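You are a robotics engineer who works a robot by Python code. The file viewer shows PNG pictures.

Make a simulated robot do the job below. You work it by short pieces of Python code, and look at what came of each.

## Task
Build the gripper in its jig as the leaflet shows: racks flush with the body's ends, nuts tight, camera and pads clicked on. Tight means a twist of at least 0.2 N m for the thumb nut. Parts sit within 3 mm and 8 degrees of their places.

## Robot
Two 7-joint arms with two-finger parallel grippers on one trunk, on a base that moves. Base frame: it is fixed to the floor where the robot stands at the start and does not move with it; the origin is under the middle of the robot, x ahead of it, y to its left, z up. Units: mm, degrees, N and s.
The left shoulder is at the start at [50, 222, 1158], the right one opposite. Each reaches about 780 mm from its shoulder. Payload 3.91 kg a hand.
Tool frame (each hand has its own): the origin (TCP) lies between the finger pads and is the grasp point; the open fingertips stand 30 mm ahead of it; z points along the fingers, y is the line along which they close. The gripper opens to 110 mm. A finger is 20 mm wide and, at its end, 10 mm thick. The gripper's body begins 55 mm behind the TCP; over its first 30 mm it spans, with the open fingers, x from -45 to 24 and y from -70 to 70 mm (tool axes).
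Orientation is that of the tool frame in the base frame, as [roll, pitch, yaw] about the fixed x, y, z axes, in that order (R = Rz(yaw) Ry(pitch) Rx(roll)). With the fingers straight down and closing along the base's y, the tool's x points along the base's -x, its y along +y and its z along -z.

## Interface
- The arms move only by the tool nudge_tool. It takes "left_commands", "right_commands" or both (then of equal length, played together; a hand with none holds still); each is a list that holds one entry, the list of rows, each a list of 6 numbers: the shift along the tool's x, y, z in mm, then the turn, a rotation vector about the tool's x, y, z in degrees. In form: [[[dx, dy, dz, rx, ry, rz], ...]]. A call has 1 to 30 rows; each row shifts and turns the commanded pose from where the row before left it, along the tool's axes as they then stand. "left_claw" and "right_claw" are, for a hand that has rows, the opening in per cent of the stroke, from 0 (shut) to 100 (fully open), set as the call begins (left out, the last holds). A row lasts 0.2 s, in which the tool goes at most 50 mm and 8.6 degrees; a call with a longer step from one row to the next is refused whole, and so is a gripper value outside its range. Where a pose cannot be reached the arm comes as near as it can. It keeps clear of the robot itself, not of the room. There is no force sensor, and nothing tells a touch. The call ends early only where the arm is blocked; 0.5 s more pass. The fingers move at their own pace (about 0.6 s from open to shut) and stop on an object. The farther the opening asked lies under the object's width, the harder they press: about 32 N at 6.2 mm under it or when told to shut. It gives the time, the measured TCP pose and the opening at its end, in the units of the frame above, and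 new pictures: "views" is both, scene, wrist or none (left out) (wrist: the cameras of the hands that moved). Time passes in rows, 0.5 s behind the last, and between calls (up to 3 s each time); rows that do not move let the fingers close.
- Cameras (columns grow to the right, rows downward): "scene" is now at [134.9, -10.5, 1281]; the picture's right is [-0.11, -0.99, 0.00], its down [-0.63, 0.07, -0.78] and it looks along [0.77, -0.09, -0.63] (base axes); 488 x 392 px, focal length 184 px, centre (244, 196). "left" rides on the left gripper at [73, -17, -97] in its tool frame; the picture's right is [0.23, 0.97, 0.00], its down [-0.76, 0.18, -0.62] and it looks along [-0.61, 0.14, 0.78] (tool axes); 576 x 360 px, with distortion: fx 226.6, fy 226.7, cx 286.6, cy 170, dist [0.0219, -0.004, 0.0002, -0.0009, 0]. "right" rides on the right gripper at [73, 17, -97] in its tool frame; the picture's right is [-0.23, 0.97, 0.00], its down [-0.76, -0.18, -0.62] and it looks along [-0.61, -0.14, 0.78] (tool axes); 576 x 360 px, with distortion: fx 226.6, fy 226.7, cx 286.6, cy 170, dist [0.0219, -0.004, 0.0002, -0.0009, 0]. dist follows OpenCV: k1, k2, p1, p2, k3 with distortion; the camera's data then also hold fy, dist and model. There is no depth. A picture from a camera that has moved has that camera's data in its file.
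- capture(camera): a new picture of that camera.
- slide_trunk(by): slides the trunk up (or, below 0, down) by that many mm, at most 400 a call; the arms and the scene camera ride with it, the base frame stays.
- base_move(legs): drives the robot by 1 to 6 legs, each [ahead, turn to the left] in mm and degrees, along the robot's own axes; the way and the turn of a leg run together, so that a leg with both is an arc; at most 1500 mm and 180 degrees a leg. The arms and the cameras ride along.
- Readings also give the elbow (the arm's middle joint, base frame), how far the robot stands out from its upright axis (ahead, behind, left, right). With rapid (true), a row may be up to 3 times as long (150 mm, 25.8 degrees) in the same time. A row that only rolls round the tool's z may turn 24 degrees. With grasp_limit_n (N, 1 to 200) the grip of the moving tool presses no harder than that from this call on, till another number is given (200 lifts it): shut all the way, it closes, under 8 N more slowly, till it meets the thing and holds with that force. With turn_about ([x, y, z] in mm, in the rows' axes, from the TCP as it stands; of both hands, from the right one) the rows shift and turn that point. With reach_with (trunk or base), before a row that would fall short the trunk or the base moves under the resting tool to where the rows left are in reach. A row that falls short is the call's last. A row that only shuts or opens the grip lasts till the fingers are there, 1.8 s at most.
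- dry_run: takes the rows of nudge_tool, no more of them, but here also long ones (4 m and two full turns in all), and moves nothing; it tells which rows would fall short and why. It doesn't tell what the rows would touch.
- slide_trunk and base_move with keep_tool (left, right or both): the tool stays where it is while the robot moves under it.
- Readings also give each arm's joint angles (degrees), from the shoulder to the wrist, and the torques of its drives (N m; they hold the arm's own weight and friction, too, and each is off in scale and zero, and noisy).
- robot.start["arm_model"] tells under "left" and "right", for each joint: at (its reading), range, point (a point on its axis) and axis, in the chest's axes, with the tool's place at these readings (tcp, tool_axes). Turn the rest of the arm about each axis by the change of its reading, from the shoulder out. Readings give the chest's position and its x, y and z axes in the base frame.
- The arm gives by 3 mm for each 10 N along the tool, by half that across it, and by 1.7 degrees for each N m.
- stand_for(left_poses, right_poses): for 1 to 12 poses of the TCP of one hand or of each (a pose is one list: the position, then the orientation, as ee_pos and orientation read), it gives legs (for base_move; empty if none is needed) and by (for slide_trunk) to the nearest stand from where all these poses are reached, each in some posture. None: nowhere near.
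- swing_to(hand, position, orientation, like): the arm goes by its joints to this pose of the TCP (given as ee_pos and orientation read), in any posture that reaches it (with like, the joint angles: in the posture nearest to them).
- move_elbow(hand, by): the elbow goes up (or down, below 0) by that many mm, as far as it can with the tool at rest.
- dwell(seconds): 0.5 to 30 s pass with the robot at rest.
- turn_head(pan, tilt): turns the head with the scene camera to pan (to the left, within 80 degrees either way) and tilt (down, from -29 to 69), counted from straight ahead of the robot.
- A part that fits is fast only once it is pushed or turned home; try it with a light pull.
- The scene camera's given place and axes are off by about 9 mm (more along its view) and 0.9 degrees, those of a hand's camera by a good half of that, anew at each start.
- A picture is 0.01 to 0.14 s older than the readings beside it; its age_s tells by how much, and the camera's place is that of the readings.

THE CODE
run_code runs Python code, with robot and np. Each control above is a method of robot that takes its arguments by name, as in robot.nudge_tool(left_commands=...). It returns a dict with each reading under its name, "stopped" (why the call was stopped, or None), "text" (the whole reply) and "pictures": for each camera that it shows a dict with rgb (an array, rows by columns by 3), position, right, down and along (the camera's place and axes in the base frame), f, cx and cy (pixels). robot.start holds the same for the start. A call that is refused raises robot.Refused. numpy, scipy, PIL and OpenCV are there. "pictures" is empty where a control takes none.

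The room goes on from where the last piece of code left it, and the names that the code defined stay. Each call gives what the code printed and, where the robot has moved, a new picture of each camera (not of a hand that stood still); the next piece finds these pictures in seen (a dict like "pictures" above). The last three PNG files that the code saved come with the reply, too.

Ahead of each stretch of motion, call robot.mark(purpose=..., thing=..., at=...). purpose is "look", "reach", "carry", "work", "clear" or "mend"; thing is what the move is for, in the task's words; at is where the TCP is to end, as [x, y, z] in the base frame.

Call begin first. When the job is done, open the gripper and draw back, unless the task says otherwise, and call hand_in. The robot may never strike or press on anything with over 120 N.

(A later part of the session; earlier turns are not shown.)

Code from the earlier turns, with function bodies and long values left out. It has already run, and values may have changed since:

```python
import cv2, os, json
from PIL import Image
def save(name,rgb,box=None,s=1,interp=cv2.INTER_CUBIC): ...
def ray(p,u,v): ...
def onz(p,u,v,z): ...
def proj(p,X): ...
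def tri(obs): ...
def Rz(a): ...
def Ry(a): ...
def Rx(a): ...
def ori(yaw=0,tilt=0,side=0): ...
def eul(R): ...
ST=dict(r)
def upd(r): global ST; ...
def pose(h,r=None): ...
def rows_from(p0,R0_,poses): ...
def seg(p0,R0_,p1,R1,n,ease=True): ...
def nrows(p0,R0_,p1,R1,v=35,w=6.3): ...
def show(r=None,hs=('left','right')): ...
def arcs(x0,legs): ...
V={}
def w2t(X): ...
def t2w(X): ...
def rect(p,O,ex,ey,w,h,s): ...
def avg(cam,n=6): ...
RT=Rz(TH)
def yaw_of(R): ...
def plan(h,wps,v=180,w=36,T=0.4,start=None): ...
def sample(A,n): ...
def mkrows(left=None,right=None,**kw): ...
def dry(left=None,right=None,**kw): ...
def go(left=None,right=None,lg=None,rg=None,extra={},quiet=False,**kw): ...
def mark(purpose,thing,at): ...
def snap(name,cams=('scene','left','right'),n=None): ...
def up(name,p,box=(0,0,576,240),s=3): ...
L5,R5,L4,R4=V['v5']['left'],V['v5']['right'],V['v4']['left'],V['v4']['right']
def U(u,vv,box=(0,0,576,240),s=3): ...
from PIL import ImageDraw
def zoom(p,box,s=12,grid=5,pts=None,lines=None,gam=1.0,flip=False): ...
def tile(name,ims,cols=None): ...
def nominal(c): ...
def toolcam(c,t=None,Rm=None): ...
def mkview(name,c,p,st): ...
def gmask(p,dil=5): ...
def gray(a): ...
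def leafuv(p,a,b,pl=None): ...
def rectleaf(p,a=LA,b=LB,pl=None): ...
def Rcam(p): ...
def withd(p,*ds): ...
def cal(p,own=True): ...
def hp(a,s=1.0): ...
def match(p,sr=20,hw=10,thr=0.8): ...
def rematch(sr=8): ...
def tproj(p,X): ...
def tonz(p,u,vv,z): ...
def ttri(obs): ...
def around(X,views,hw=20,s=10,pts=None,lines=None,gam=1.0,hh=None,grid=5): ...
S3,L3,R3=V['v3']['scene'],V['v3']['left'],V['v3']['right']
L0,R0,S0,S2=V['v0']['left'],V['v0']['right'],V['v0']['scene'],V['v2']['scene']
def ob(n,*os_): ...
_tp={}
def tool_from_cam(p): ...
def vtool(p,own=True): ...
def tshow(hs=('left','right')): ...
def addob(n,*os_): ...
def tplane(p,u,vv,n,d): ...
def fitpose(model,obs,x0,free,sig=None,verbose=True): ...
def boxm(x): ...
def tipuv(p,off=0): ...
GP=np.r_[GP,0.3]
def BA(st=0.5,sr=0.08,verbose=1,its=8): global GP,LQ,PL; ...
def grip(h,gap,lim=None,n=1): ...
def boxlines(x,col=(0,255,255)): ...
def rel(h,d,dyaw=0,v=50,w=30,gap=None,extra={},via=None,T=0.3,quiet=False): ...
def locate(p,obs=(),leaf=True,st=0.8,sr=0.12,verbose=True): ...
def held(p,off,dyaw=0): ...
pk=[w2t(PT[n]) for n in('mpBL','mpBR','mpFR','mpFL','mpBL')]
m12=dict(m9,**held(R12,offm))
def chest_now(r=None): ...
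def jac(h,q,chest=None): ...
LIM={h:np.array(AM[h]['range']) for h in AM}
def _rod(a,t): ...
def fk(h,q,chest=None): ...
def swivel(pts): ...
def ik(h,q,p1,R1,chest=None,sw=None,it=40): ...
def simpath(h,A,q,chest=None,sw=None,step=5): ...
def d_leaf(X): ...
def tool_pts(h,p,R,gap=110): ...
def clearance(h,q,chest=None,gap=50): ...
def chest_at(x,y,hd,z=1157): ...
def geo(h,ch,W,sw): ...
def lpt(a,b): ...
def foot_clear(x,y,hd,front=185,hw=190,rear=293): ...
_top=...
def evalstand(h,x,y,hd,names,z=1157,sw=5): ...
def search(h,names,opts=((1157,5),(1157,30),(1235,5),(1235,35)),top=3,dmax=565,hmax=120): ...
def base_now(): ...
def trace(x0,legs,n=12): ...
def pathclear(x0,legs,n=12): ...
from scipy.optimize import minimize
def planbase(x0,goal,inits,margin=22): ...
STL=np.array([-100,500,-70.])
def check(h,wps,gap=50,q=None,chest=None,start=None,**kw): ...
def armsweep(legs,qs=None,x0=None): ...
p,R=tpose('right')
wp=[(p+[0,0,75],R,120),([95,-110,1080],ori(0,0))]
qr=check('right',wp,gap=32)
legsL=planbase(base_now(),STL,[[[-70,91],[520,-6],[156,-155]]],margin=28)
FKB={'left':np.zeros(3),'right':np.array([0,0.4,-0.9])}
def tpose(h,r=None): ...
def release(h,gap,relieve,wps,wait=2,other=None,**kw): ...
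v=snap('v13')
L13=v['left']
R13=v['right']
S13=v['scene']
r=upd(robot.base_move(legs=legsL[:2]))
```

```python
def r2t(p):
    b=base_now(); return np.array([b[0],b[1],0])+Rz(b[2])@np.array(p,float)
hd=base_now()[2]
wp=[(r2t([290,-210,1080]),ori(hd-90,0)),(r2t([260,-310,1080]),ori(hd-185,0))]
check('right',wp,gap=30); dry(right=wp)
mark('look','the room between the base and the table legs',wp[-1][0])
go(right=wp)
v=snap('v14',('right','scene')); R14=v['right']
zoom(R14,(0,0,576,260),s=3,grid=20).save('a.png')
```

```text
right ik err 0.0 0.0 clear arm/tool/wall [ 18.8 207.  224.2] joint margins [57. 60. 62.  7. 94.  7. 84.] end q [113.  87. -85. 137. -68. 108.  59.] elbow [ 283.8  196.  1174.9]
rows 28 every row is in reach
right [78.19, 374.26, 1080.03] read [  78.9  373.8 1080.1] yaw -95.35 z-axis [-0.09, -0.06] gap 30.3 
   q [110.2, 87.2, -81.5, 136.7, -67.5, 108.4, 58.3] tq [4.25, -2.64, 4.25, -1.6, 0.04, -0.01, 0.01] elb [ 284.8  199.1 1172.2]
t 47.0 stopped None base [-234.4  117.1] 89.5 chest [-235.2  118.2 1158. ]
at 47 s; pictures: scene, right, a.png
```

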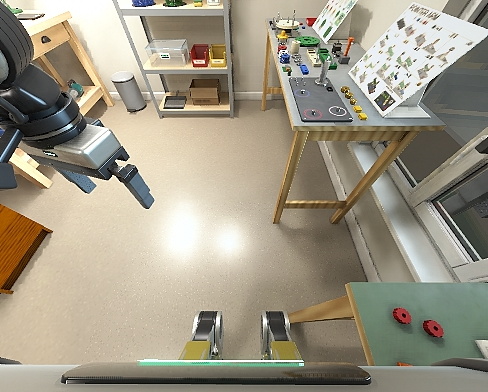

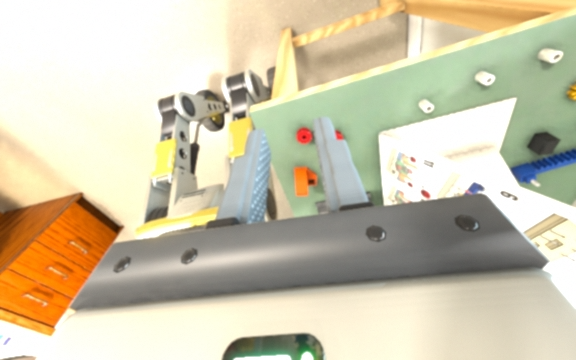

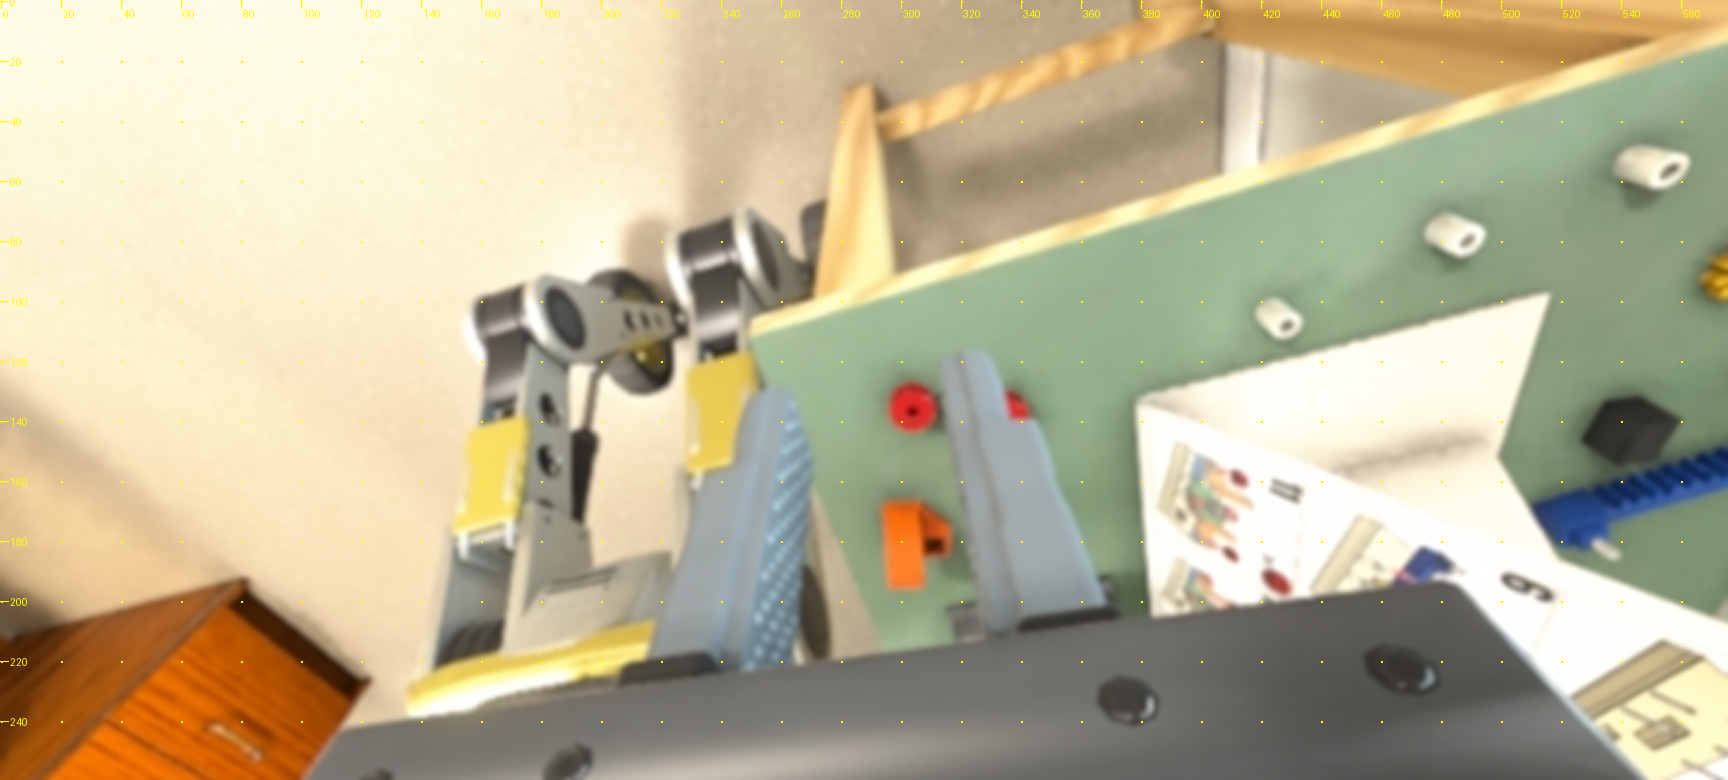

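```python
def t2r(X):
    b=base_now(); return (np.array(X,float)-[b[0],b[1],0])@Rz(b[2])
for n,u,vv,z in [('Lwheel front',202,89,125),('Lwheel back',214,130,125),('Lwheel centre',212,109,125),('Lwheel outer top',197,105,250),('Rwheel front in',267,70,125),('Rwheel front',274,67,125),('leg foot a',281,30,0),('leg foot b',290,28,0),('knee L',168,97,420),('knee R',236,75,420),('knee R outer',249,69,420)]:
    X=tonz(R14,u,vv,z); print(n,'robot',t2r(X),'table',X)
S14=v['scene']
print('left table corner',tonz(S14,294,125,840),tonz(S14,447,125,840),'leg feet',tonz(S14,275,223,0),tonz(S14,334,223,0))
print(ttri([(S14,447,125),(V['v5']['scene'],20,125)]), 'green corner',ttri([(S14,345.5,283.5),(R14,249,107),(S3,87.5,282)]))
print('dresser',tonz(S14,53,231,0),tonz(S14,13,293,0),ttri([(S14,53,231),(R14,81,192)]))
tile('a.png',[zoom(R14,(130,20,310,240),s=6,grid=10,gam=1.6)])
```

```text
Lwheel front robot [ 90.1 156.4 125. ] table [-390.   208.6  125. ]
Lwheel back robot [-117.1  207.   125. ] table [-442.5    1.9  125. ]
Lwheel centre robot [-10.3 160.2 125. ] table [-394.7  108.2  125. ]
Lwheel outer top robot [ 64.6 154.4 250. ] table [-388.2  183.1  250. ]
Rwheel front in robot [  82.4 -159.9  125. ] table [-73.8 198.2 125. ]
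Rwheel front robot [  85.2 -193.4  125. ] table [-40.3 200.7 125. ]
leg foot a robot [ 191.9 -256.9    0. ] table [ 24.1 306.8   0. ]
leg foot b robot [ 187.6 -297.3    0. ] table [ 64.4 302.1   0. ]
knee L robot [166.6 144.7 420. ] table [-377.7  285.   420. ]
knee R robot [ 166.8 -107.   420. ] table [-126.  283.  420.]
knee R outer robot [ 171.6 -154.   420. ] table [-79.  287.4 420. ]
left table corner [-25. 889. 840.] [575.2 885.4 840. ] leg feet [ 14.8 890.9   0. ] [466.6 888.7   0. ]
(array([571.8, 882.8, 838.6]), [2.9, 2.9]) green corner (array([ -4.2, 321.8, 837.8]), [4.5, 1.5, 3.8])
dresser [-1648.6   832.4     0. ] [-1647.3   419.5     0. ] (array([-381.7,  312.3,  984.1]), [108.7, 108.7])
at 47 s; pictures: a.png
```

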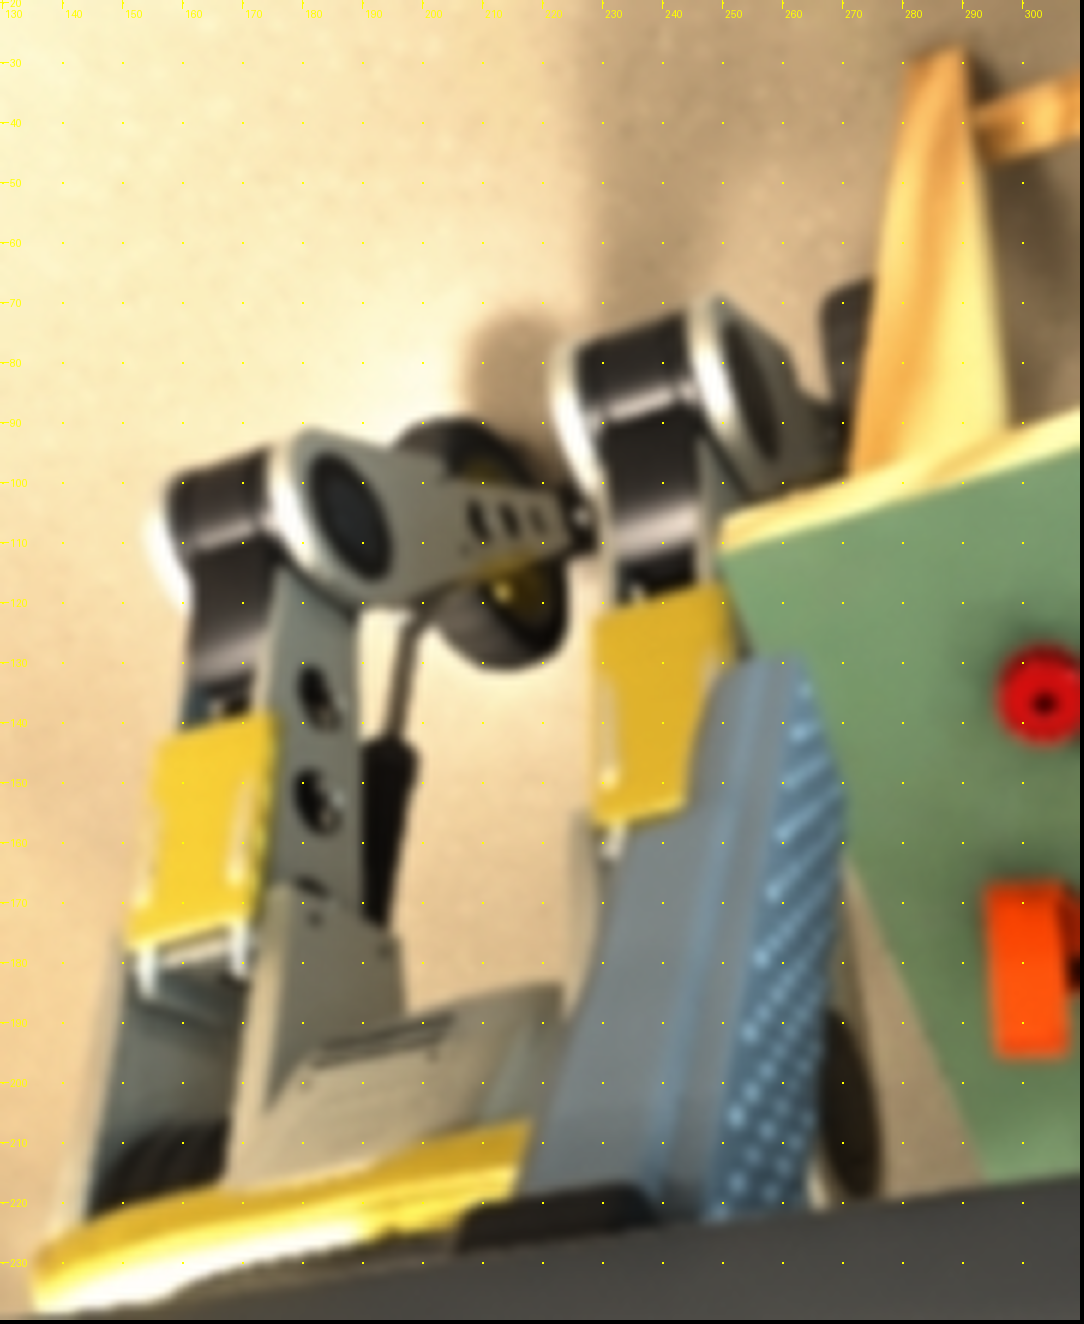

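```python
_legs=np.array([(xx,s*yy) for xx in np.linspace(24,470,24) for s in(-1,1) for yy in(265,306)])+[0,-2]
_ll=np.array([(xx,889) for xx in np.linspace(12,470,24)]+[(12,930)])
_lt=np.array([(xx,885) for xx in np.linspace(-25,575,30)]+[(-25,yy) for yy in np.linspace(885,1500,30)])
def foot_clear(x,y,hd):
    R=Rz(hd)[:2,:2]
    def d(pts,f,w,rear,rr=40):
        l=(pts-[x,y])@R; dx=np.maximum(l[:,0]-f,-rear-l[:,0])+rr; dy=abs(l[:,1])-w+rr
        return (np.where((dx>0)&(dy>0),np.hypot(dx,dy),np.maximum(dx,dy))-rr).min()
    return min(np.hypot(*(_legs-[x,y]).T).min()-283,d(_top,85,180,200)),min(np.hypot(*(_ll-[x,y]).T).min()-283,d(_lt,85,180,230))
def search(h,names,opts=((1157,5),(1157,25),(1235,5),(1235,35)),top=3,dmax=565,hmax=140):
    sg=1 if h=='left' else -1; res=[]
    for hd in range(50,hmax+1,10):
        for x in range(-240,160,20):
            for y in range(400,700,10):
                fc=foot_clear(x,sg*y,-sg*hd)
                if fc[0]<22 or fc[0]>45 or fc[1]<22: continue
                for z,sw in opts:
                    o=evalstand(h,x,sg*y,-sg*hd,names,z,sw)
                    if any(v_ is None for v_ in o.values()): continue
                    a=np.array(list(o.values())); res.append((round(float(min(a[:,1].min(),a[:,2].min()+10,dmax+25-a[:,0].max())-a[:,0].max()/200),1),x,sg*y,-sg*hd,z,sw,np.round([a[:,0].max(),a[:,1].min(),a[:,2].min(),*fc]).tolist()))
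    res.sort(reverse=True); print(h,names)
    for op in opts:
        for r_ in [r_ for r_ in res if r_[4:6]==op][:top]: print('  ',r_)
search('left',['gear','rackA','pad1','pad2','nut1','jig','jigL'])
search('left',['gear','jig'],opts=((1157,5),),hmax=80)
search('right',['sw2','sp4','sw1','rackB','nut3','nut4','cover','jig','jigL'])
for st in [(-100,585,-100),(-80,590,-110),(-180,530,-80)]:
    for sw in (5,25): print(st,sw,{k:None if x is None else np.round(x).tolist() for k,x in evalstand('left',*st,['gear','sp3','sp2','sp1','rackA','pad1','pad2','nut1','f1','jig','jigL','jigR'],1157,sw).items()})
```

```text
left ['gear', 'rackA', 'pad1', 'pad2', 'nut1', 'jig', 'jigL']
   (10.6, -100, 600, -100, 1157, 5, [558.0, 13.0, 26.0, 38.0, 27.0])
   (9.3, -100, 590, -90, 1157, 5, [573.0, 12.0, 26.0, 29.0, 36.0])
   (9.3, -120, 580, -100, 1157, 5, [556.0, 12.0, 26.0, 28.0, 53.0])
   (20.1, -100, 590, -110, 1157, 25, [537.0, 23.0, 26.0, 29.0, 36.0])
   (19.6, -100, 590, -100, 1157, 25, [551.0, 22.0, 26.0, 29.0, 36.0])
   (16.2, -100, 600, -110, 1157, 25, [544.0, 19.0, 26.0, 38.0, 27.0])
   (12.0, -100, 590, -110, 1235, 5, [554.0, 15.0, 26.0, 29.0, 36.0])
   (9.0, -100, 590, -100, 1235, 5, [568.0, 12.0, 26.0, 29.0, 36.0])
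   (7.2, -100, 600, -110, 1235, 5, [561.0, 10.0, 26.0, 38.0, 27.0])
   (22.6, -100, 590, -110, 1235, 35, [554.0, 25.0, 26.0, 29.0, 36.0])
   (19.2, -100, 590, -120, 1235, 35, [549.0, 22.0, 26.0, 29.0, 36.0])
   (16.8, -100, 600, -110, 1235, 35, [561.0, 20.0, 26.0, 38.0, 27.0])
left ['gear', 'jig']
   (58.5, -200, 520, -80, 1157, 5, [529.0, 64.0, 63.0, 28.0, 129.0])
   (56.1, -220, 490, -80, 1157, 5, [530.0, 59.0, 63.0, 24.0, 165.0])
   (52.8, -200, 530, -80, 1157, 5, [534.0, 63.0, 63.0, 35.0, 120.0])
right ['sw2', 'sp4', 'sw1', 'rackB', 'nut3', 'nut4', 'cover', 'jig', 'jigL']
   (2.2, -60, -610, 110, 1157, 5, [567.0, 5.0, 15.0, 30.0, 1218.0])
   (0.3, -40, -620, 110, 1157, 5, [566.0, 3.0, 15.0, 35.0, 1227.0])
   (-1.9, -60, -610, 120, 1157, 5, [556.0, 1.0, 15.0, 30.0, 1218.0])
   (22.5, 80, -620, 140, 1157, 25, [492.0, 38.0, 15.0, 29.0, 1226.0])
   (22.5, 80, -630, 140, 1157, 25, [502.0, 38.0, 15.0, 39.0, 1236.0])
   (22.5, 60, -620, 140, 1157, 25, [491.0, 38.0, 15.0, 29.0, 1226.0])
   (8.3, -20, -630, 120, 1235, 5, [558.0, 11.0, 15.0, 42.0, 1236.0])
   (7.3, -20, -620, 110, 1235, 5, [580.0, 15.0, 15.0, 32.0, 1226.0])
   (6.3, -20, -610, 110, 1235, 5, [570.0, 9.0, 15.0, 22.0, 1216.0])
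   (22.5, 80, -620, 140, 1235, 35, [505.0, 45.0, 15.0, 29.0, 1226.0])
   (22.5, 60, -620, 140, 1235, 35, [502.0, 43.0, 15.0, 29.0, 1226.0])
   (22.4, 80, -630, 140, 1235, 35, [515.0, 45.0, 15.0, 39.0, 1236.0])
(-100, 585, -100) 5 {'gear': [456.0, 75.0, 63.0], 'sp3': [362.0, 27.0, 108.0], 'sp2': [315.0, -1.0, 104.0], 'sp1': [290.0, 17.0, 100.0], 'rackA': [547.0, 28.0, 67.0], 'pad1': [526.0, 82.0, 26.0], 'pad2': [498.0, 42.0, 72.0], 'nut1': [251.0, 32.0, 157.0], 'f1': [312.0, 9.0, 178.0], 'jig': [503.0, 24.0, 250.0], 'jigL': [435.0, 4.0, 204.0], 'jigR': [574.0, 97.0, 338.0]}
(-100, 585, -100) 25 {'gear': [456.0, 75.0, 63.0], 'sp3': [362.0, 27.0, 107.0], 'sp2': [315.0, -1.0, 106.0], 'sp1': [290.0, 17.0, 109.0], 'rackA': [547.0, 25.0, 67.0], 'pad1': [526.0, 77.0, 26.0], 'pad2': [498.0, 37.0, 72.0], 'nut1': [251.0, 63.0, 183.0], 'f1': [312.0, 56.0, 201.0], 'jig': [503.0, 63.0, 263.0], 'jigL': [435.0, 58.0, 222.0], 'jigR': [574.0, 112.0, 344.0]}
(-80, 590, -110) 5 {'gear': [437.0, 75.0, 63.0], 'sp3': [344.0, 27.0, 115.0], 'sp2': [294.0, -1.0, 110.0], 'sp1': [264.0, 17.0, 100.0], 'rackA': [523.0, 40.0, 67.0], 'pad1': [506.0, 87.0, 26.0], 'pad2': [476.0, 45.0, 72.0], 'nut1': [224.0, 7.0, 153.0], 'f1': [284.0, -14.0, 171.0], 'jig': [473.0, 4.0, 227.0], 'jigL': [405.0, -13.0, 188.0], 'jigR': [544.0, 56.0, 289.0]}
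(-80, 590, -110) 25 {'gear': [437.0, 75.0, 63.0], 'sp3': [344.0, 27.0, 111.0], 'sp2': [294.0, -1.0, 108.0], 'sp1': [264.0, 17.0, 105.0], 'rackA': [523.0, 37.0, 67.0], 'pad1': [506.0, 82.0, 26.0], 'pad2': [476.0, 40.0, 72.0], 'nut1': [224.0, 50.0, 180.0], 'f1': [284.0, 48.0, 195.0], 'jig': [473.0, 55.0, 242.0], 'jigL': [405.0, 53.0, 207.0], 'jigR': [544.0, 83.0, 299.0]}
(-180, 530, -80) 5 {'gear': [518.0, 67.0, 63.0], 'sp3': [424.0, 27.0, 134.0], 'sp2': [374.0, -1.0, 166.0], 'sp1': [341.0, 17.0, 163.0], 'rackA': None, 'pad1': None, 'pad2': [558.0, 13.0, 72.0], 'nut1': [270.0, 110.0, 187.0], 'f1': [330.0, 75.0, 209.0], 'jig': [528.0, 75.0, 304.0], 'jigL': [460.0, 56.0, 251.0], 'jigR': None}
(-180, 530, -80) 25 {'gear': [518.0, 65.0, 63.0], 'sp3': [424.0, 27.0, 134.0], 'sp2': [374.0, -1.0, 167.0], 'sp1': [341.0, 17.0, 169.0], 'rackA': None, 'pad1': None, 'pad2': [558.0, 7.0, 72.0], 'nut1': [270.0, 117.0, 210.0], 'f1': [330.0, 97.0, 231.0], 'jig': [528.0, 104.0, 316.0], 'jigL': [460.0, 91.0, 267.0], 'jigR': None}
at 47 s; pictures: none, as the robot has not moved
```

```python
def planbase(x0,goal,inits,margin=22):
    best=None; c0=np.minimum(np.array(foot_clear(*x0))-1,margin)
    for l0 in inits:
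        l0=np.array(l0,float); sc=np.array([300.,60]); n=8*len(l0); mg=np.tile([margin,margin],(n,1)).astype(float); mg[:10]=c0+(margin-c0)*(np.arange(10)[:,None]/10)**2
        cost=lambda z:(lambda L:np.sum(np.sqrt(L[:,0]**2+(L[:,1]*3.5)**2+25))/500)(z.reshape(-1,2)*sc)
        cons=[{'type':'eq','fun':lambda z:(arcs(x0,z.reshape(-1,2)*sc)-goal)/[100,100,20]},{'type':'ineq','fun':lambda z:((pathclear(x0,z.reshape(-1,2)*sc,8)-mg).ravel())/100}]
        s=minimize(cost,(l0/sc).ravel(),method='SLSQP',constraints=cons,bounds=[(-4.5,4.5),(-2.9,2.9)]*len(l0),options=dict(maxiter=80,eps=1e-4))
        L=s.x.reshape(-1,2)*sc; err=np.abs(arcs(x0,L)-goal).max(); c=pathclear(x0,L,30).min(0)
        print(np.round(L).tolist(),'cost %.2f err %.1f'%(s.fun,err),c)
        if err<1.5 and (c>c0-6).all() and (best is None or s.fun<best[0]): best=(s.fun,L)
    return None if best is None else [[float(round(a,1)),float(round(b,1))] for a,b in best[1]]
print(foot_clear(*base_now()))
legs=planbase(base_now(),np.array([-200,525,-80.]),[[[0,40],[460,-80],[10,-130]]],margin=30)
wp=[(r2t([300,-110,1080]),ori(hd-185,0))]
qr=check('right',wp,gap=30); armsweep(legs,{'right':qr})
```

```text
(np.float64(13.755379404479356), np.float64(527.2399639762327))
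[[2.0, 40.0], [456.0, -89.0], [-34.0, -121.0]] cost 2.23 err 23.0 [-18.6 123.6]
right ik err 0.0 0.0 clear arm/tool/wall [ 17.1 206.6 224.3] joint margins [60. 60. 62.  6. 96.  7. 78.] end q [109.  40. -85. 128. -67.  94.  94.] elbow [ 164.3  392.5 1240.1]
Traceback (most recent call last):
  File "code48", line 16, in <module>
    qr=check('right',wp,gap=30); armsweep(legs,{'right':qr})
                                 ~~~~~~~~^^^^^^^^^^^^^^^^^^^
  File "code42", line 9, in armsweep
    T=trace(base_now() if x0 is None else x0,legs,20); z=chest_now()[0][2]
  File "code41", line 6, in trace
    for s,a in legs:
               ^^^^
TypeError: 'NoneType' object is not iterable
at 47 s; pictures: none, as the robot has not moved
```

```python
def foot_clear(x,y,hd):
    R=Rz(hd)[:2,:2]
    def d(pts,f,w,rear,rr=40):
        l=(pts-[x,y])@R; dx=np.maximum(l[:,0]-f,-rear-l[:,0])+rr; dy=abs(l[:,1])-w+rr
        return (np.where((dx>0)&(dy>0),np.hypot(dx,dy),np.maximum(dx,dy))-rr).min()
    return min(np.hypot(*(_legs-[x,y]).T).min()-283,d(_top,70,175,140)),min(np.hypot(*(_ll-[x,y]).T).min()-283,d(_lt,85,180,200))
def arcto(x0,goal,half):
    d=np.array(goal[:2])-x0[:2]; c=np.linalg.norm(d); ch=np.degrees(np.arctan2(d[1],d[0])); wrap=lambda a:(a+180)%360-180
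    s=c if half==0 else c*np.radians(half)/np.sin(np.radians(half))
    return [[0.,float(wrap(ch+half-x0[2]))],[float(s),float(-2*half)],[0.,float(wrap(goal[2]-(ch-half)))]]
legs=arcto(base_now(),[-203,527,-80],47); print(legs); print(pathclear(base_now(),legs,8)[:,0]); armsweep(legs,{'right':qr})
mark('clear','the right hand, for the drive',wp[-1][0])
go(right=wp)
mark('reach','the gear',[60,258,1033])
r=upd(robot.base_move(legs=legs)); tshow(); print(foot_clear(*base_now()))
v=snap('v15'); save('a.png',v['scene']['rgb'],None,3)
```

```text
[[0.0, 43.113535138355246], [461.05161140227847, -94.0], [0.0, -118.61353513835525]]
[13.8 13.8 13.8 13.8 13.8 13.8 13.8 13.8 26.4 37.7 47.4 49.8 48.7 45.9 41.4 35.2 35.2 35.2 35.2 35.2 35.2 35.2 35.2 35.2]
left sweep clear arm/tool/wall [145.5 112.9 195. ] to the other leaflet tcp/elbow [166.  37.] elbow z 1203 end tcp [  58.5  254.6 1034.4]
right sweep clear arm/tool/wall [121.4 193.3 246.5] to the other leaflet tcp/elbow [314. 357.] elbow z 1240 end tcp [-261.   213.5 1080. ]
right [-121.43, 416.1, 1079.91] read [-120.4  414.6 1081.2] yaw -95.65 z-axis [0.31, 0.23] gap 30.3 
   q [112.1, 40.0, -87.7, 128.0, -66.7, 92.6, 94.2] tq [8.99, -0.17, 5.01, -2.29, 0.02, -0.06, -0.04] elb [ 165.5  386.8 1251.6]
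t 49.1 stopped None base [-234.4  117.1] 89.5 chest [-234.7  119.2 1159. ]
left [60.76, 258.48, 1032.77] read [  61.5  258.2 1033.1] yaw -94.43 z-axis [-0.04, 0.22] gap 109.9 
   q [106.4, 61.9, -93.2, 132.5, -76.4, 93.2, -124.7] tq [7.84, -1.26, 4.65, -0.78, -0.1, -0.07, 0.15] elb [ 299.1  418.2 1200.3]
right [-259.76, 213.51, 1079.72] read [-258.4  213.5 1080.3] yaw 95.89 z-axis [-0.27, -0.14] gap 30.3 
   q [112.0, 40.2, -87.6, 128.1, -66.6, 92.7, 94.0] tq [9.68, -0.88, 4.79, -2.31, -0.03, -0.01, 0.02] elb [-546.1  180.7 1249.4]
t 60.4 stopped None base [-205.8  524.9] -78.9 chest [-206.   526.4 1159. ]
(np.float64(35.71617351257953), np.float64(141.26548212254943))
at 60 s; pictures: scene, right, left, a.png
```

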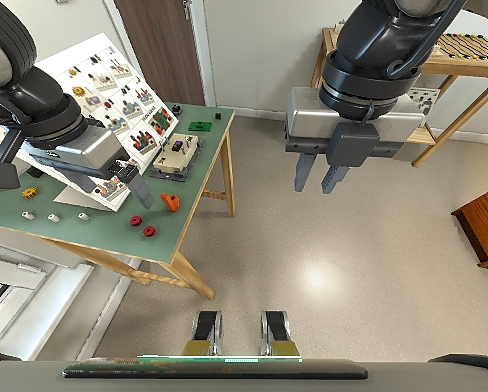

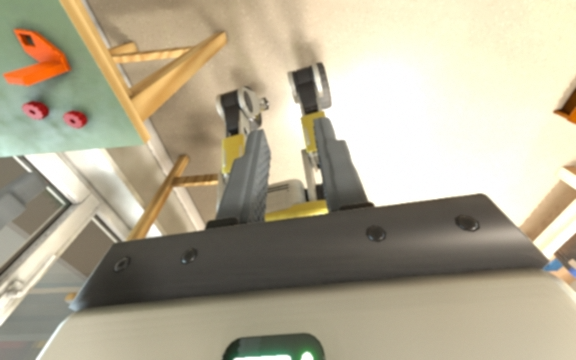

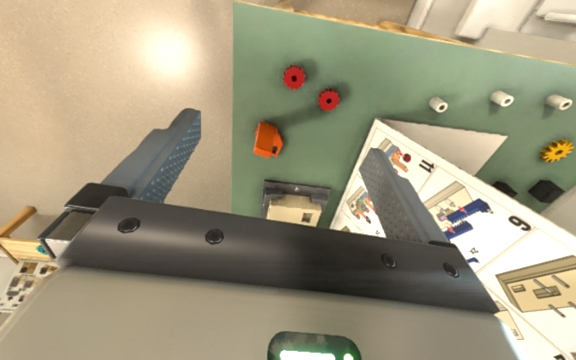

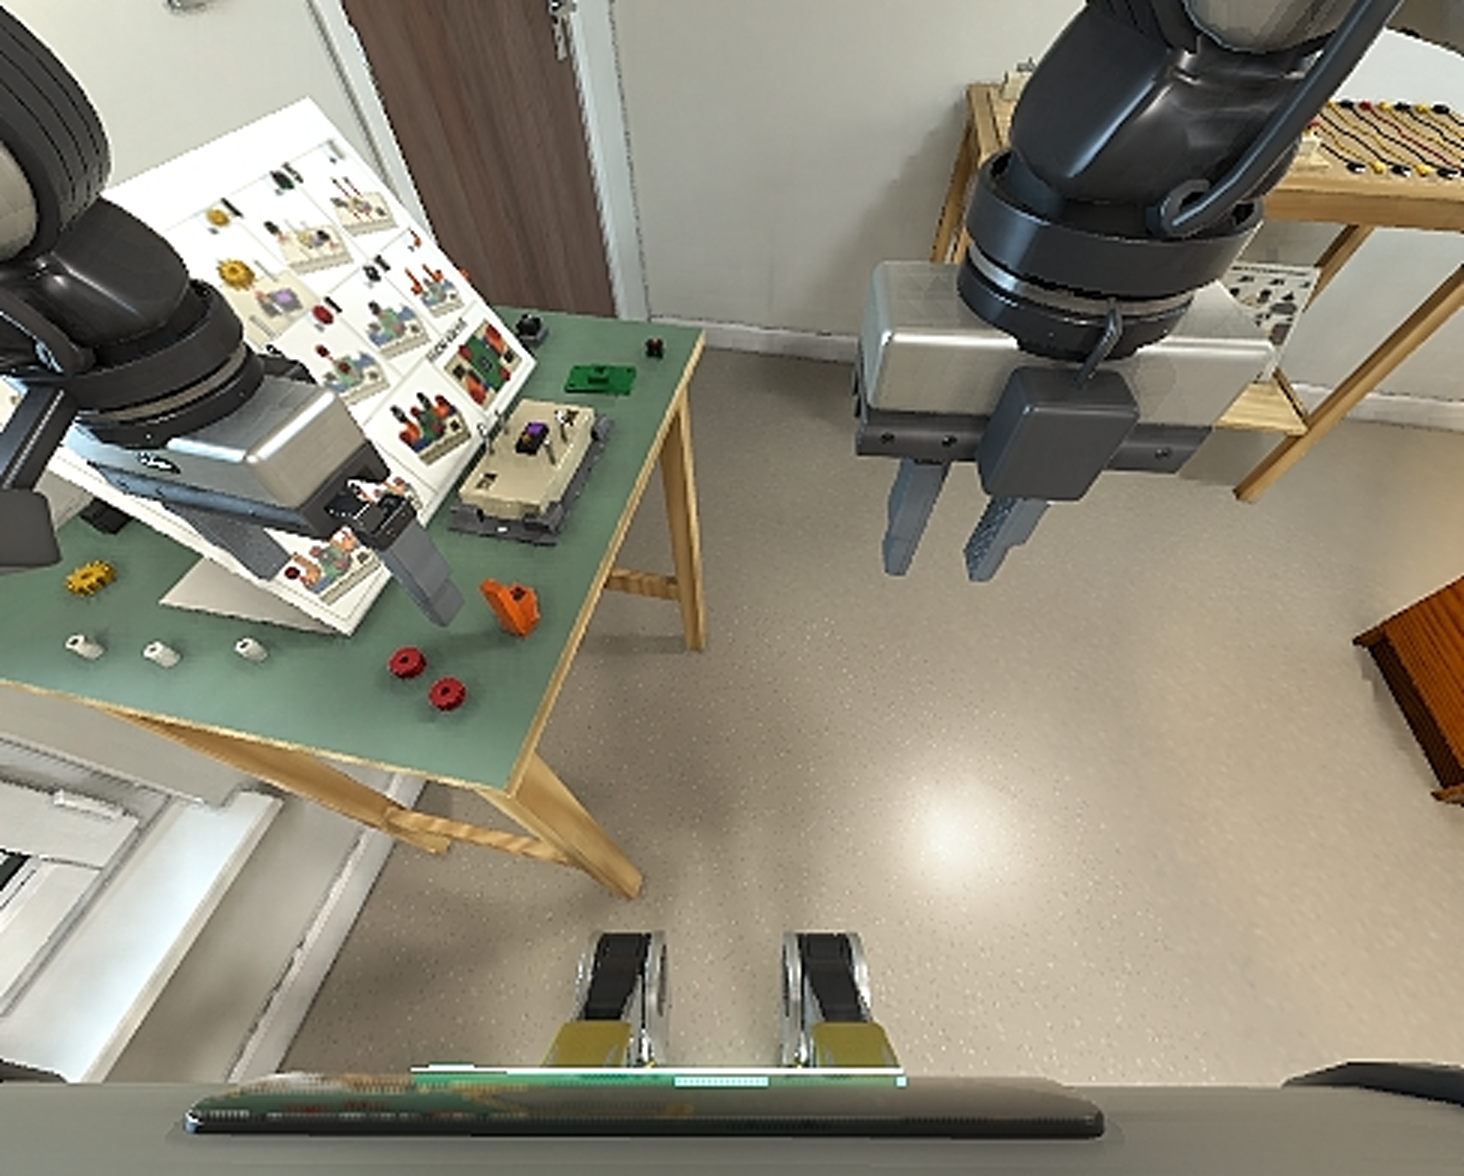

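```python
L15,S15=v['left'],v['scene']
for p in (L15,S15): locate(p)
BA()
print('gear',ttri([(L15,558,151),(L5,*U(630,558)),(L3,236.7,144.7),(S15,29.7,192)]))
G=ttri([(L15,558,151),(L5,*U(630,558)),(L3,236.7,144.7)])[0]
def topview(p,c,z,hw=25,s=14,gam=1.0,lines=None,pts=None,hh=None):
    """rectified view of the plane z round c; up = table x, left = table y"""
    hh=hh or hw
    ys=c[1]+hw-(np.arange(2*hw*s)+.5)/s; xs=c[0]+hh-(np.arange(2*hh*s)+.5)/s
    Y,X=np.meshgrid(ys,xs); uv=tproj(p,np.c_[X.ravel(),Y.ravel(),np.full(X.size,z)]).reshape(X.shape+(2,)).astype(np.float32)
    a=cv2.remap(p['rgb'].astype(np.float32)/255,uv[...,0],uv[...,1],cv2.INTER_CUBIC); im=Image.fromarray((np.clip(a,0,1)**gam*255).astype(np.uint8)); d=ImageDraw.Draw(im)
    f=lambda x,y:((c[1]+hw-y)*s-.5,(c[0]+hh-x)*s-.5)
    for y in range(int(np.ceil((c[1]-hw)/5))*5,int(c[1]+hw)+1,5):
        if s*5>=40 or y%10==0: d.text((f(0,y)[0]+2,2),str(y),fill=(255,255,0))
        for x in range(int(np.ceil((c[0]-hh)/5))*5,int(c[0]+hh)+1,5):
            a_,b_=f(x,y); d.point([(a_,b_),(a_+1,b_),(a_,b_+1),(a_+1,b_+1)],fill=(255,255,0))
    for x in range(int(np.ceil((c[0]-hh)/5))*5,int(c[0]+hh)+1,5):
        if s*5>=40 or x%10==0: d.text((2,f(x,0)[1]-5),str(x),fill=(255,255,0))
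    o=w2t(cal(p)['position'])
    def on(q):
        q=np.array(q,float); return f(*q[:2]) if len(q)==2 else f(*(o+(q-o)*(z-o[2])/(q[2]-o[2]))[:2])
    for ln,col in (lines or []): d.line([on(q) for q in ln],fill=col)
    for q in (pts if pts is not None else []):
        a_,b_=on(q); d.line([(a_-5,b_),(a_+5,b_)],fill=(255,0,255)); d.line([(a_,b_-5),(a_,b_+5)],fill=(255,0,255))
    d.text((30,im.height-14),'%s %s z=%.1f'%(p['name'],p['cam'],z),fill=(255,255,255)); return im
tile('a.png',[topview(p,G,G[2],s=11) for p in(L5,L15)])
wp=[([250,335,1020],ori(-70,0)),([400,320,1000],ori(-45,0)),([G[0],G[1],940],ori(-30,0))]
check('left',wp,gap=60); dry(left=wp)
```

```text
no landmarks
('v15', 'scene') n 53 corr [-0.7  0.4  0.4] [0.02, 0.05, 0.0] rms 0.08 pts [] tool 
scene [10.5  -9.92 -5.72  0.39 -0.22 -0.13] +- [0.53 0.67 0.69 0.07 0.06 0.05]
left [-0.11 -0.97 -4.86  0.47  0.14 -0.26] +- [0.16 0.45 0.59 0.07 0.05 0.04]
right [-4.02  0.36 -1.12 -0.3   0.61 -0.95] +- [0.14 0.45 0.59 0.06 0.05 0.04]
GP [  9.69  29.74  23.37  25.03  45.59 -64.07   0.61] mounts [  76.67  -18.27 -100.19] [ 74.32  13.48 -98.1 ] chi2 501.4911263295545
('v0', 'left') world [0.01 0.26 0.03] [-0.03  0.07  0.02] 8 rms 0.08
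('v10', 'right') world [-0.28 -0.61 -0.47] [-0.04 -0.02 -0.  ] 10 rms 0.06
('v11', 'right') world [ 0.41 -0.77  1.13] [-0.02  0.02  0.07] 17 rms 0.07
('v12', 'right') world [ 0.73 -0.3  -0.25] [-0.    0.05 -0.  ] 14 rms 0.08
('v13', 'left') world [0.56 0.33 0.62] [-0.09 -0.   -0.07] 7 rms 0.06
('v13', 'right') world [ 0.74  0.04 -0.62] [ 0.02 -0.03  0.01] 35 rms 0.14
('v3', 'left') world [ 0.43 -0.75  0.32] [-0.06 -0.07 -0.06] 62 rms 0.07
('v3', 'right') world [ 0.23 -0.39 -0.28] [-0.02 -0.01 -0.02] 54 rms 0.11
('v4', 'left') world [-0.81  0.09  0.07] [ 0.04 -0.06  0.05] 98 rms 0.06
('v4', 'right') world [ 0.08  0.83 -0.07] [ 0.06  0.04 -0.01] 33 rms 0.12
('v5', 'right') world [-0.95  0.02  0.09] [ 0.07  0.06 -0.07] 6 rms 0.13
('v6', 'left') world [ 0.17 -0.08 -0.29] [0.   0.05 0.02] 16 rms 0.06
('v6', 'right') world [ 0.31 -0.09  0.19] [-0.02 -0.01  0.05] 5 rms 0.07
('v9', 'left') world [-1.03  0.28  0.12] [ 0.1 -0.   0. ] 10 rms 0.04
('v9', 'right') world [-0.29 -0.13 -0.34] [-0.04 -0.04  0.07] 32 rms 0.18
leaf O [ 336.97  233.28 1120.47] [ 0.01 -1.   -0.  ] [-0.5  -0.   -0.87] bodyBR [146.26 -80.53 885.49]
gear (array([460.4, 215.7, 854.4]), [0.9, 1.3, 1.2, 1.1])
left ik err 0.0 0.0 clear arm/tool/wall [63.  23.  37.4] joint margins [63. 46. 43. 10. 73. 13. 23.] end q [  95.   72. -104.   57.  -83.   83. -147.] elbow [ 314.4  462.6 1163.5]
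rows 16 every row is in reach
at 60 s; pictures: scene, a.png
```

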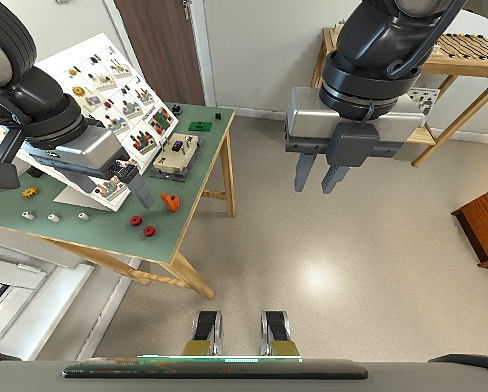

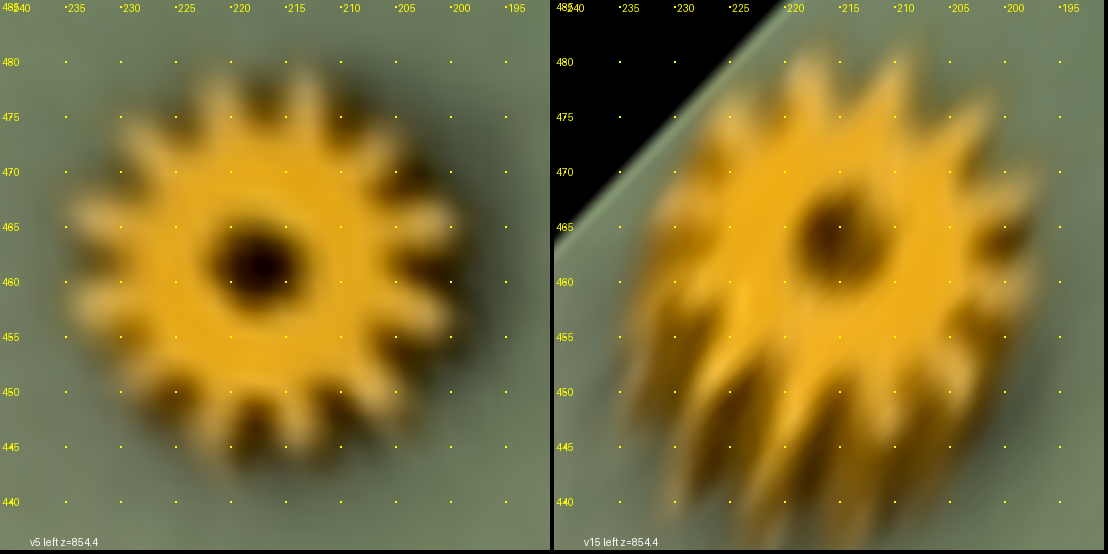

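```python
mark('reach','the gear',[G[0],G[1],884])
wp=[([250,335,1020],ori(-70,0)),([405,320,1000],ori(-45,0)),([G[0]+1,G[1]+1,975],ori(-30,0)),([G[0]+1,G[1]+1,930],ori(-30,0),110)]
check('left',wp,gap=60)
go(left=wp,lg=54)
v=snap('v16',('left','scene')); L16=v['left']
tile('a.png',[topview(L16,G,861,s=18),zoom(L16,(230,60,340,170),s=8,flip=True)])
```

```text
left ik err 0.1 0.0 clear arm/tool/wall [62.6 23.5 36.4] joint margins [63. 46. 44. 10. 73. 13. 23.] end q [  93.   72. -103.   56.  -83.   82. -147.] elbow [ 314.3  462.  1159.5]
left [462.35, 217.18, 931.04] read [462.2 218.3 930.9] yaw -29.86 z-axis [-0.07, -0.17] gap 54.1 
   q [93.0, 71.7, -103.1, 56.1, -83.4, 81.9, -147.0] tq [8.66, -1.78, 4.41, -0.96, -0.07, -0.15, 0.11] elb [ 314.7  464.5 1158.8]
t 64.4 stopped None base [-205.8  524.9] -79.0 chest [-205.5  525.7 1157.7]
at 64 s; pictures: scene, left, a.png
```

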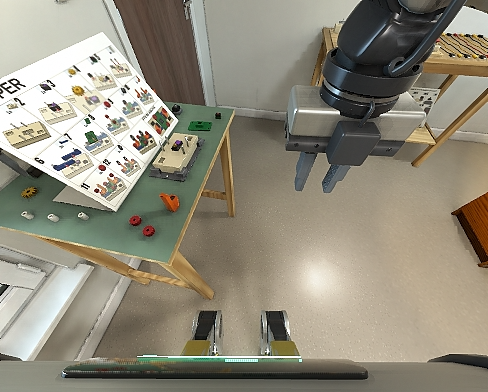

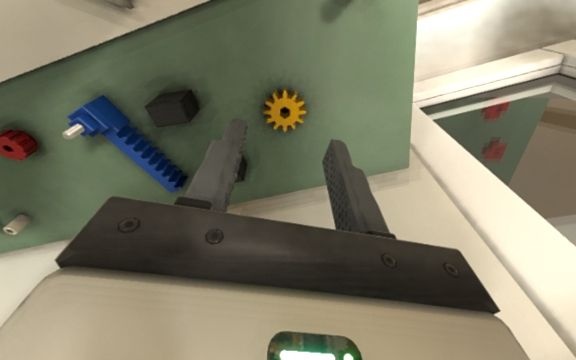

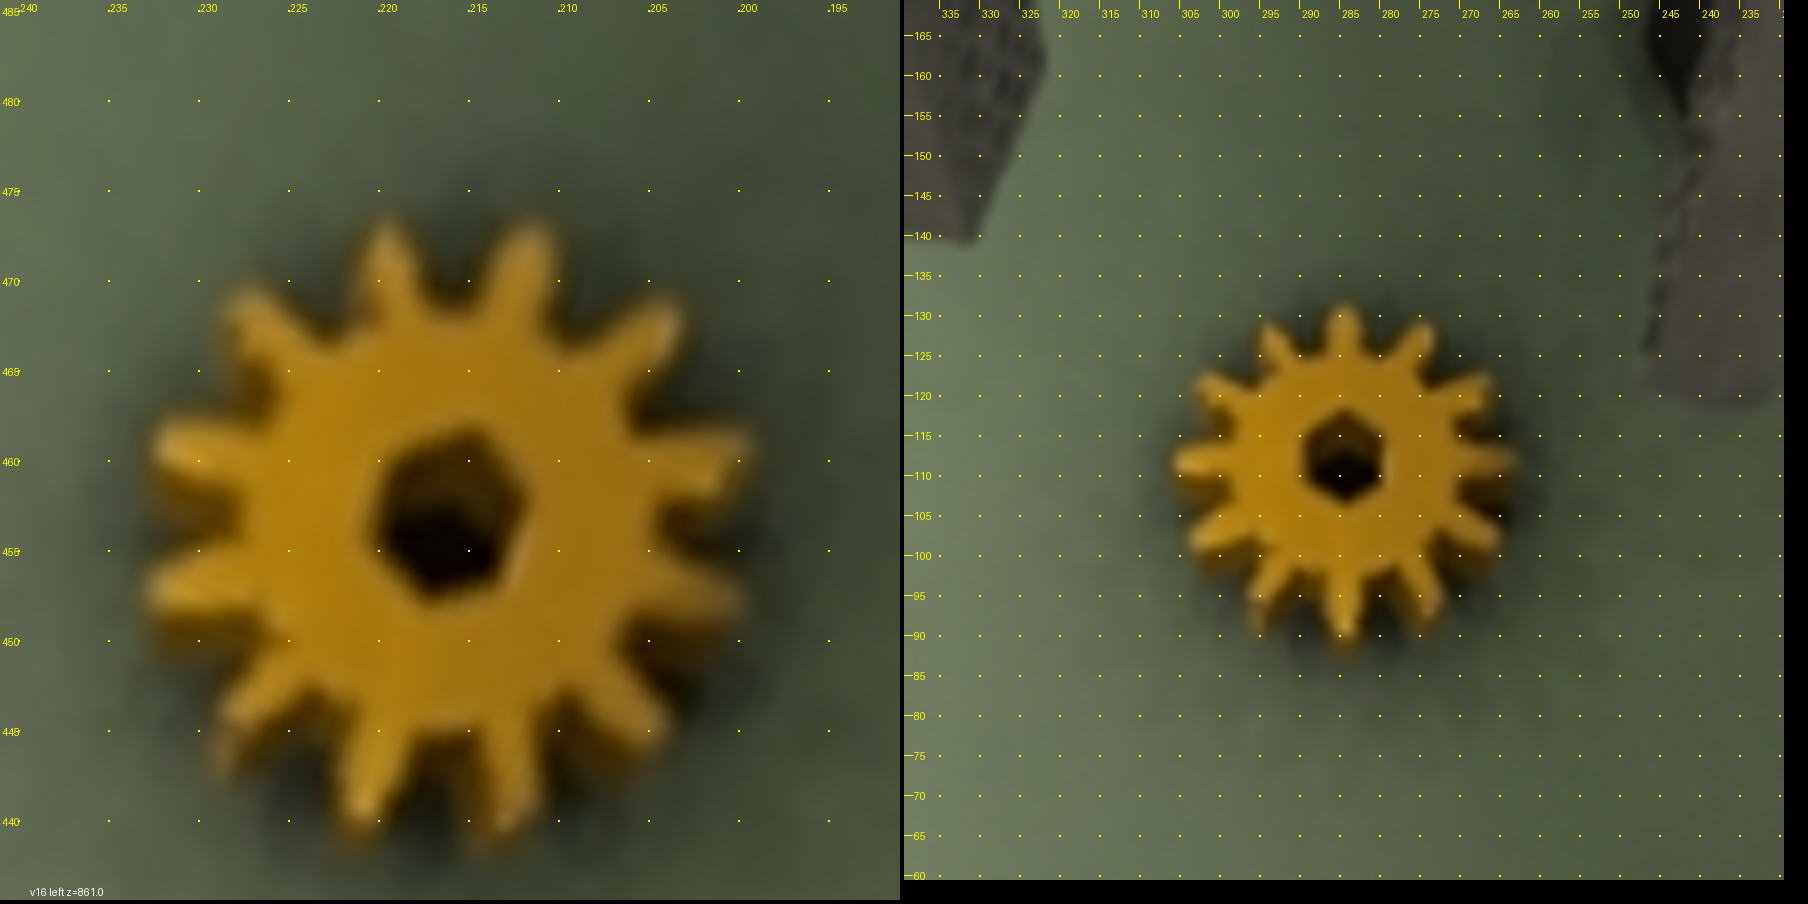

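```python
ZT=851.8
print(ttri([(L16,284.4,112),(L15,*tproj(L15,[464,214.7,854.4])[0]),(L5,*tproj(L5,[461.5,217.5,854.4])[0])]))
G=tonz(L16,284.4,112,859.6); print(G)
def goto(h,p,R,gap=None,**kw): return go(**{h:[(np.array(p,float),R)],('lg' if h=='left' else 'rg'):gap},**kw)
tp16=vtool(L16)[0]; d=np.r_[G[:2],ZT+1.8+29.7]-tp16; print(d)
rel('left',d,dyaw=-1.1,via=[d[0],d[1],d[2]*.6],v=55,gap=46)
v=snap('v17',('left',)); L17=v['left']
tile('a.png',[topview(L17,G,859.6,s=16,hw=30,pts=[G]),zoom(L17,(230,80,340,190),s=8,flip=True,pts=tipuv(L17,GP[6]))])
```

```text
(array([459. , 216.1, 858. ]), [1.1, 0.2, 1.2])
[457.2 215.9 859.6]
[ -3.8  -1.1 -47.3]
left [457.12, 215.99, 883.07] read [457.  216.8 882.3] yaw -30.94 z-axis [-0.03, -0.01] gap 45.7 
   q [86.0, 70.3, -103.6, 55.3, -81.0, 74.9, -147.9] tq [8.49, 0.37, 4.02, -1.12, -0.04, -0.18, 0.17] elb [ 312.1  455.8 1147.1]
t 65.9 stopped None base [-205.8  524.9] -79.0 chest [-205.5  525.6 1157.7]
at 66 s; pictures: scene, left, a.png
```

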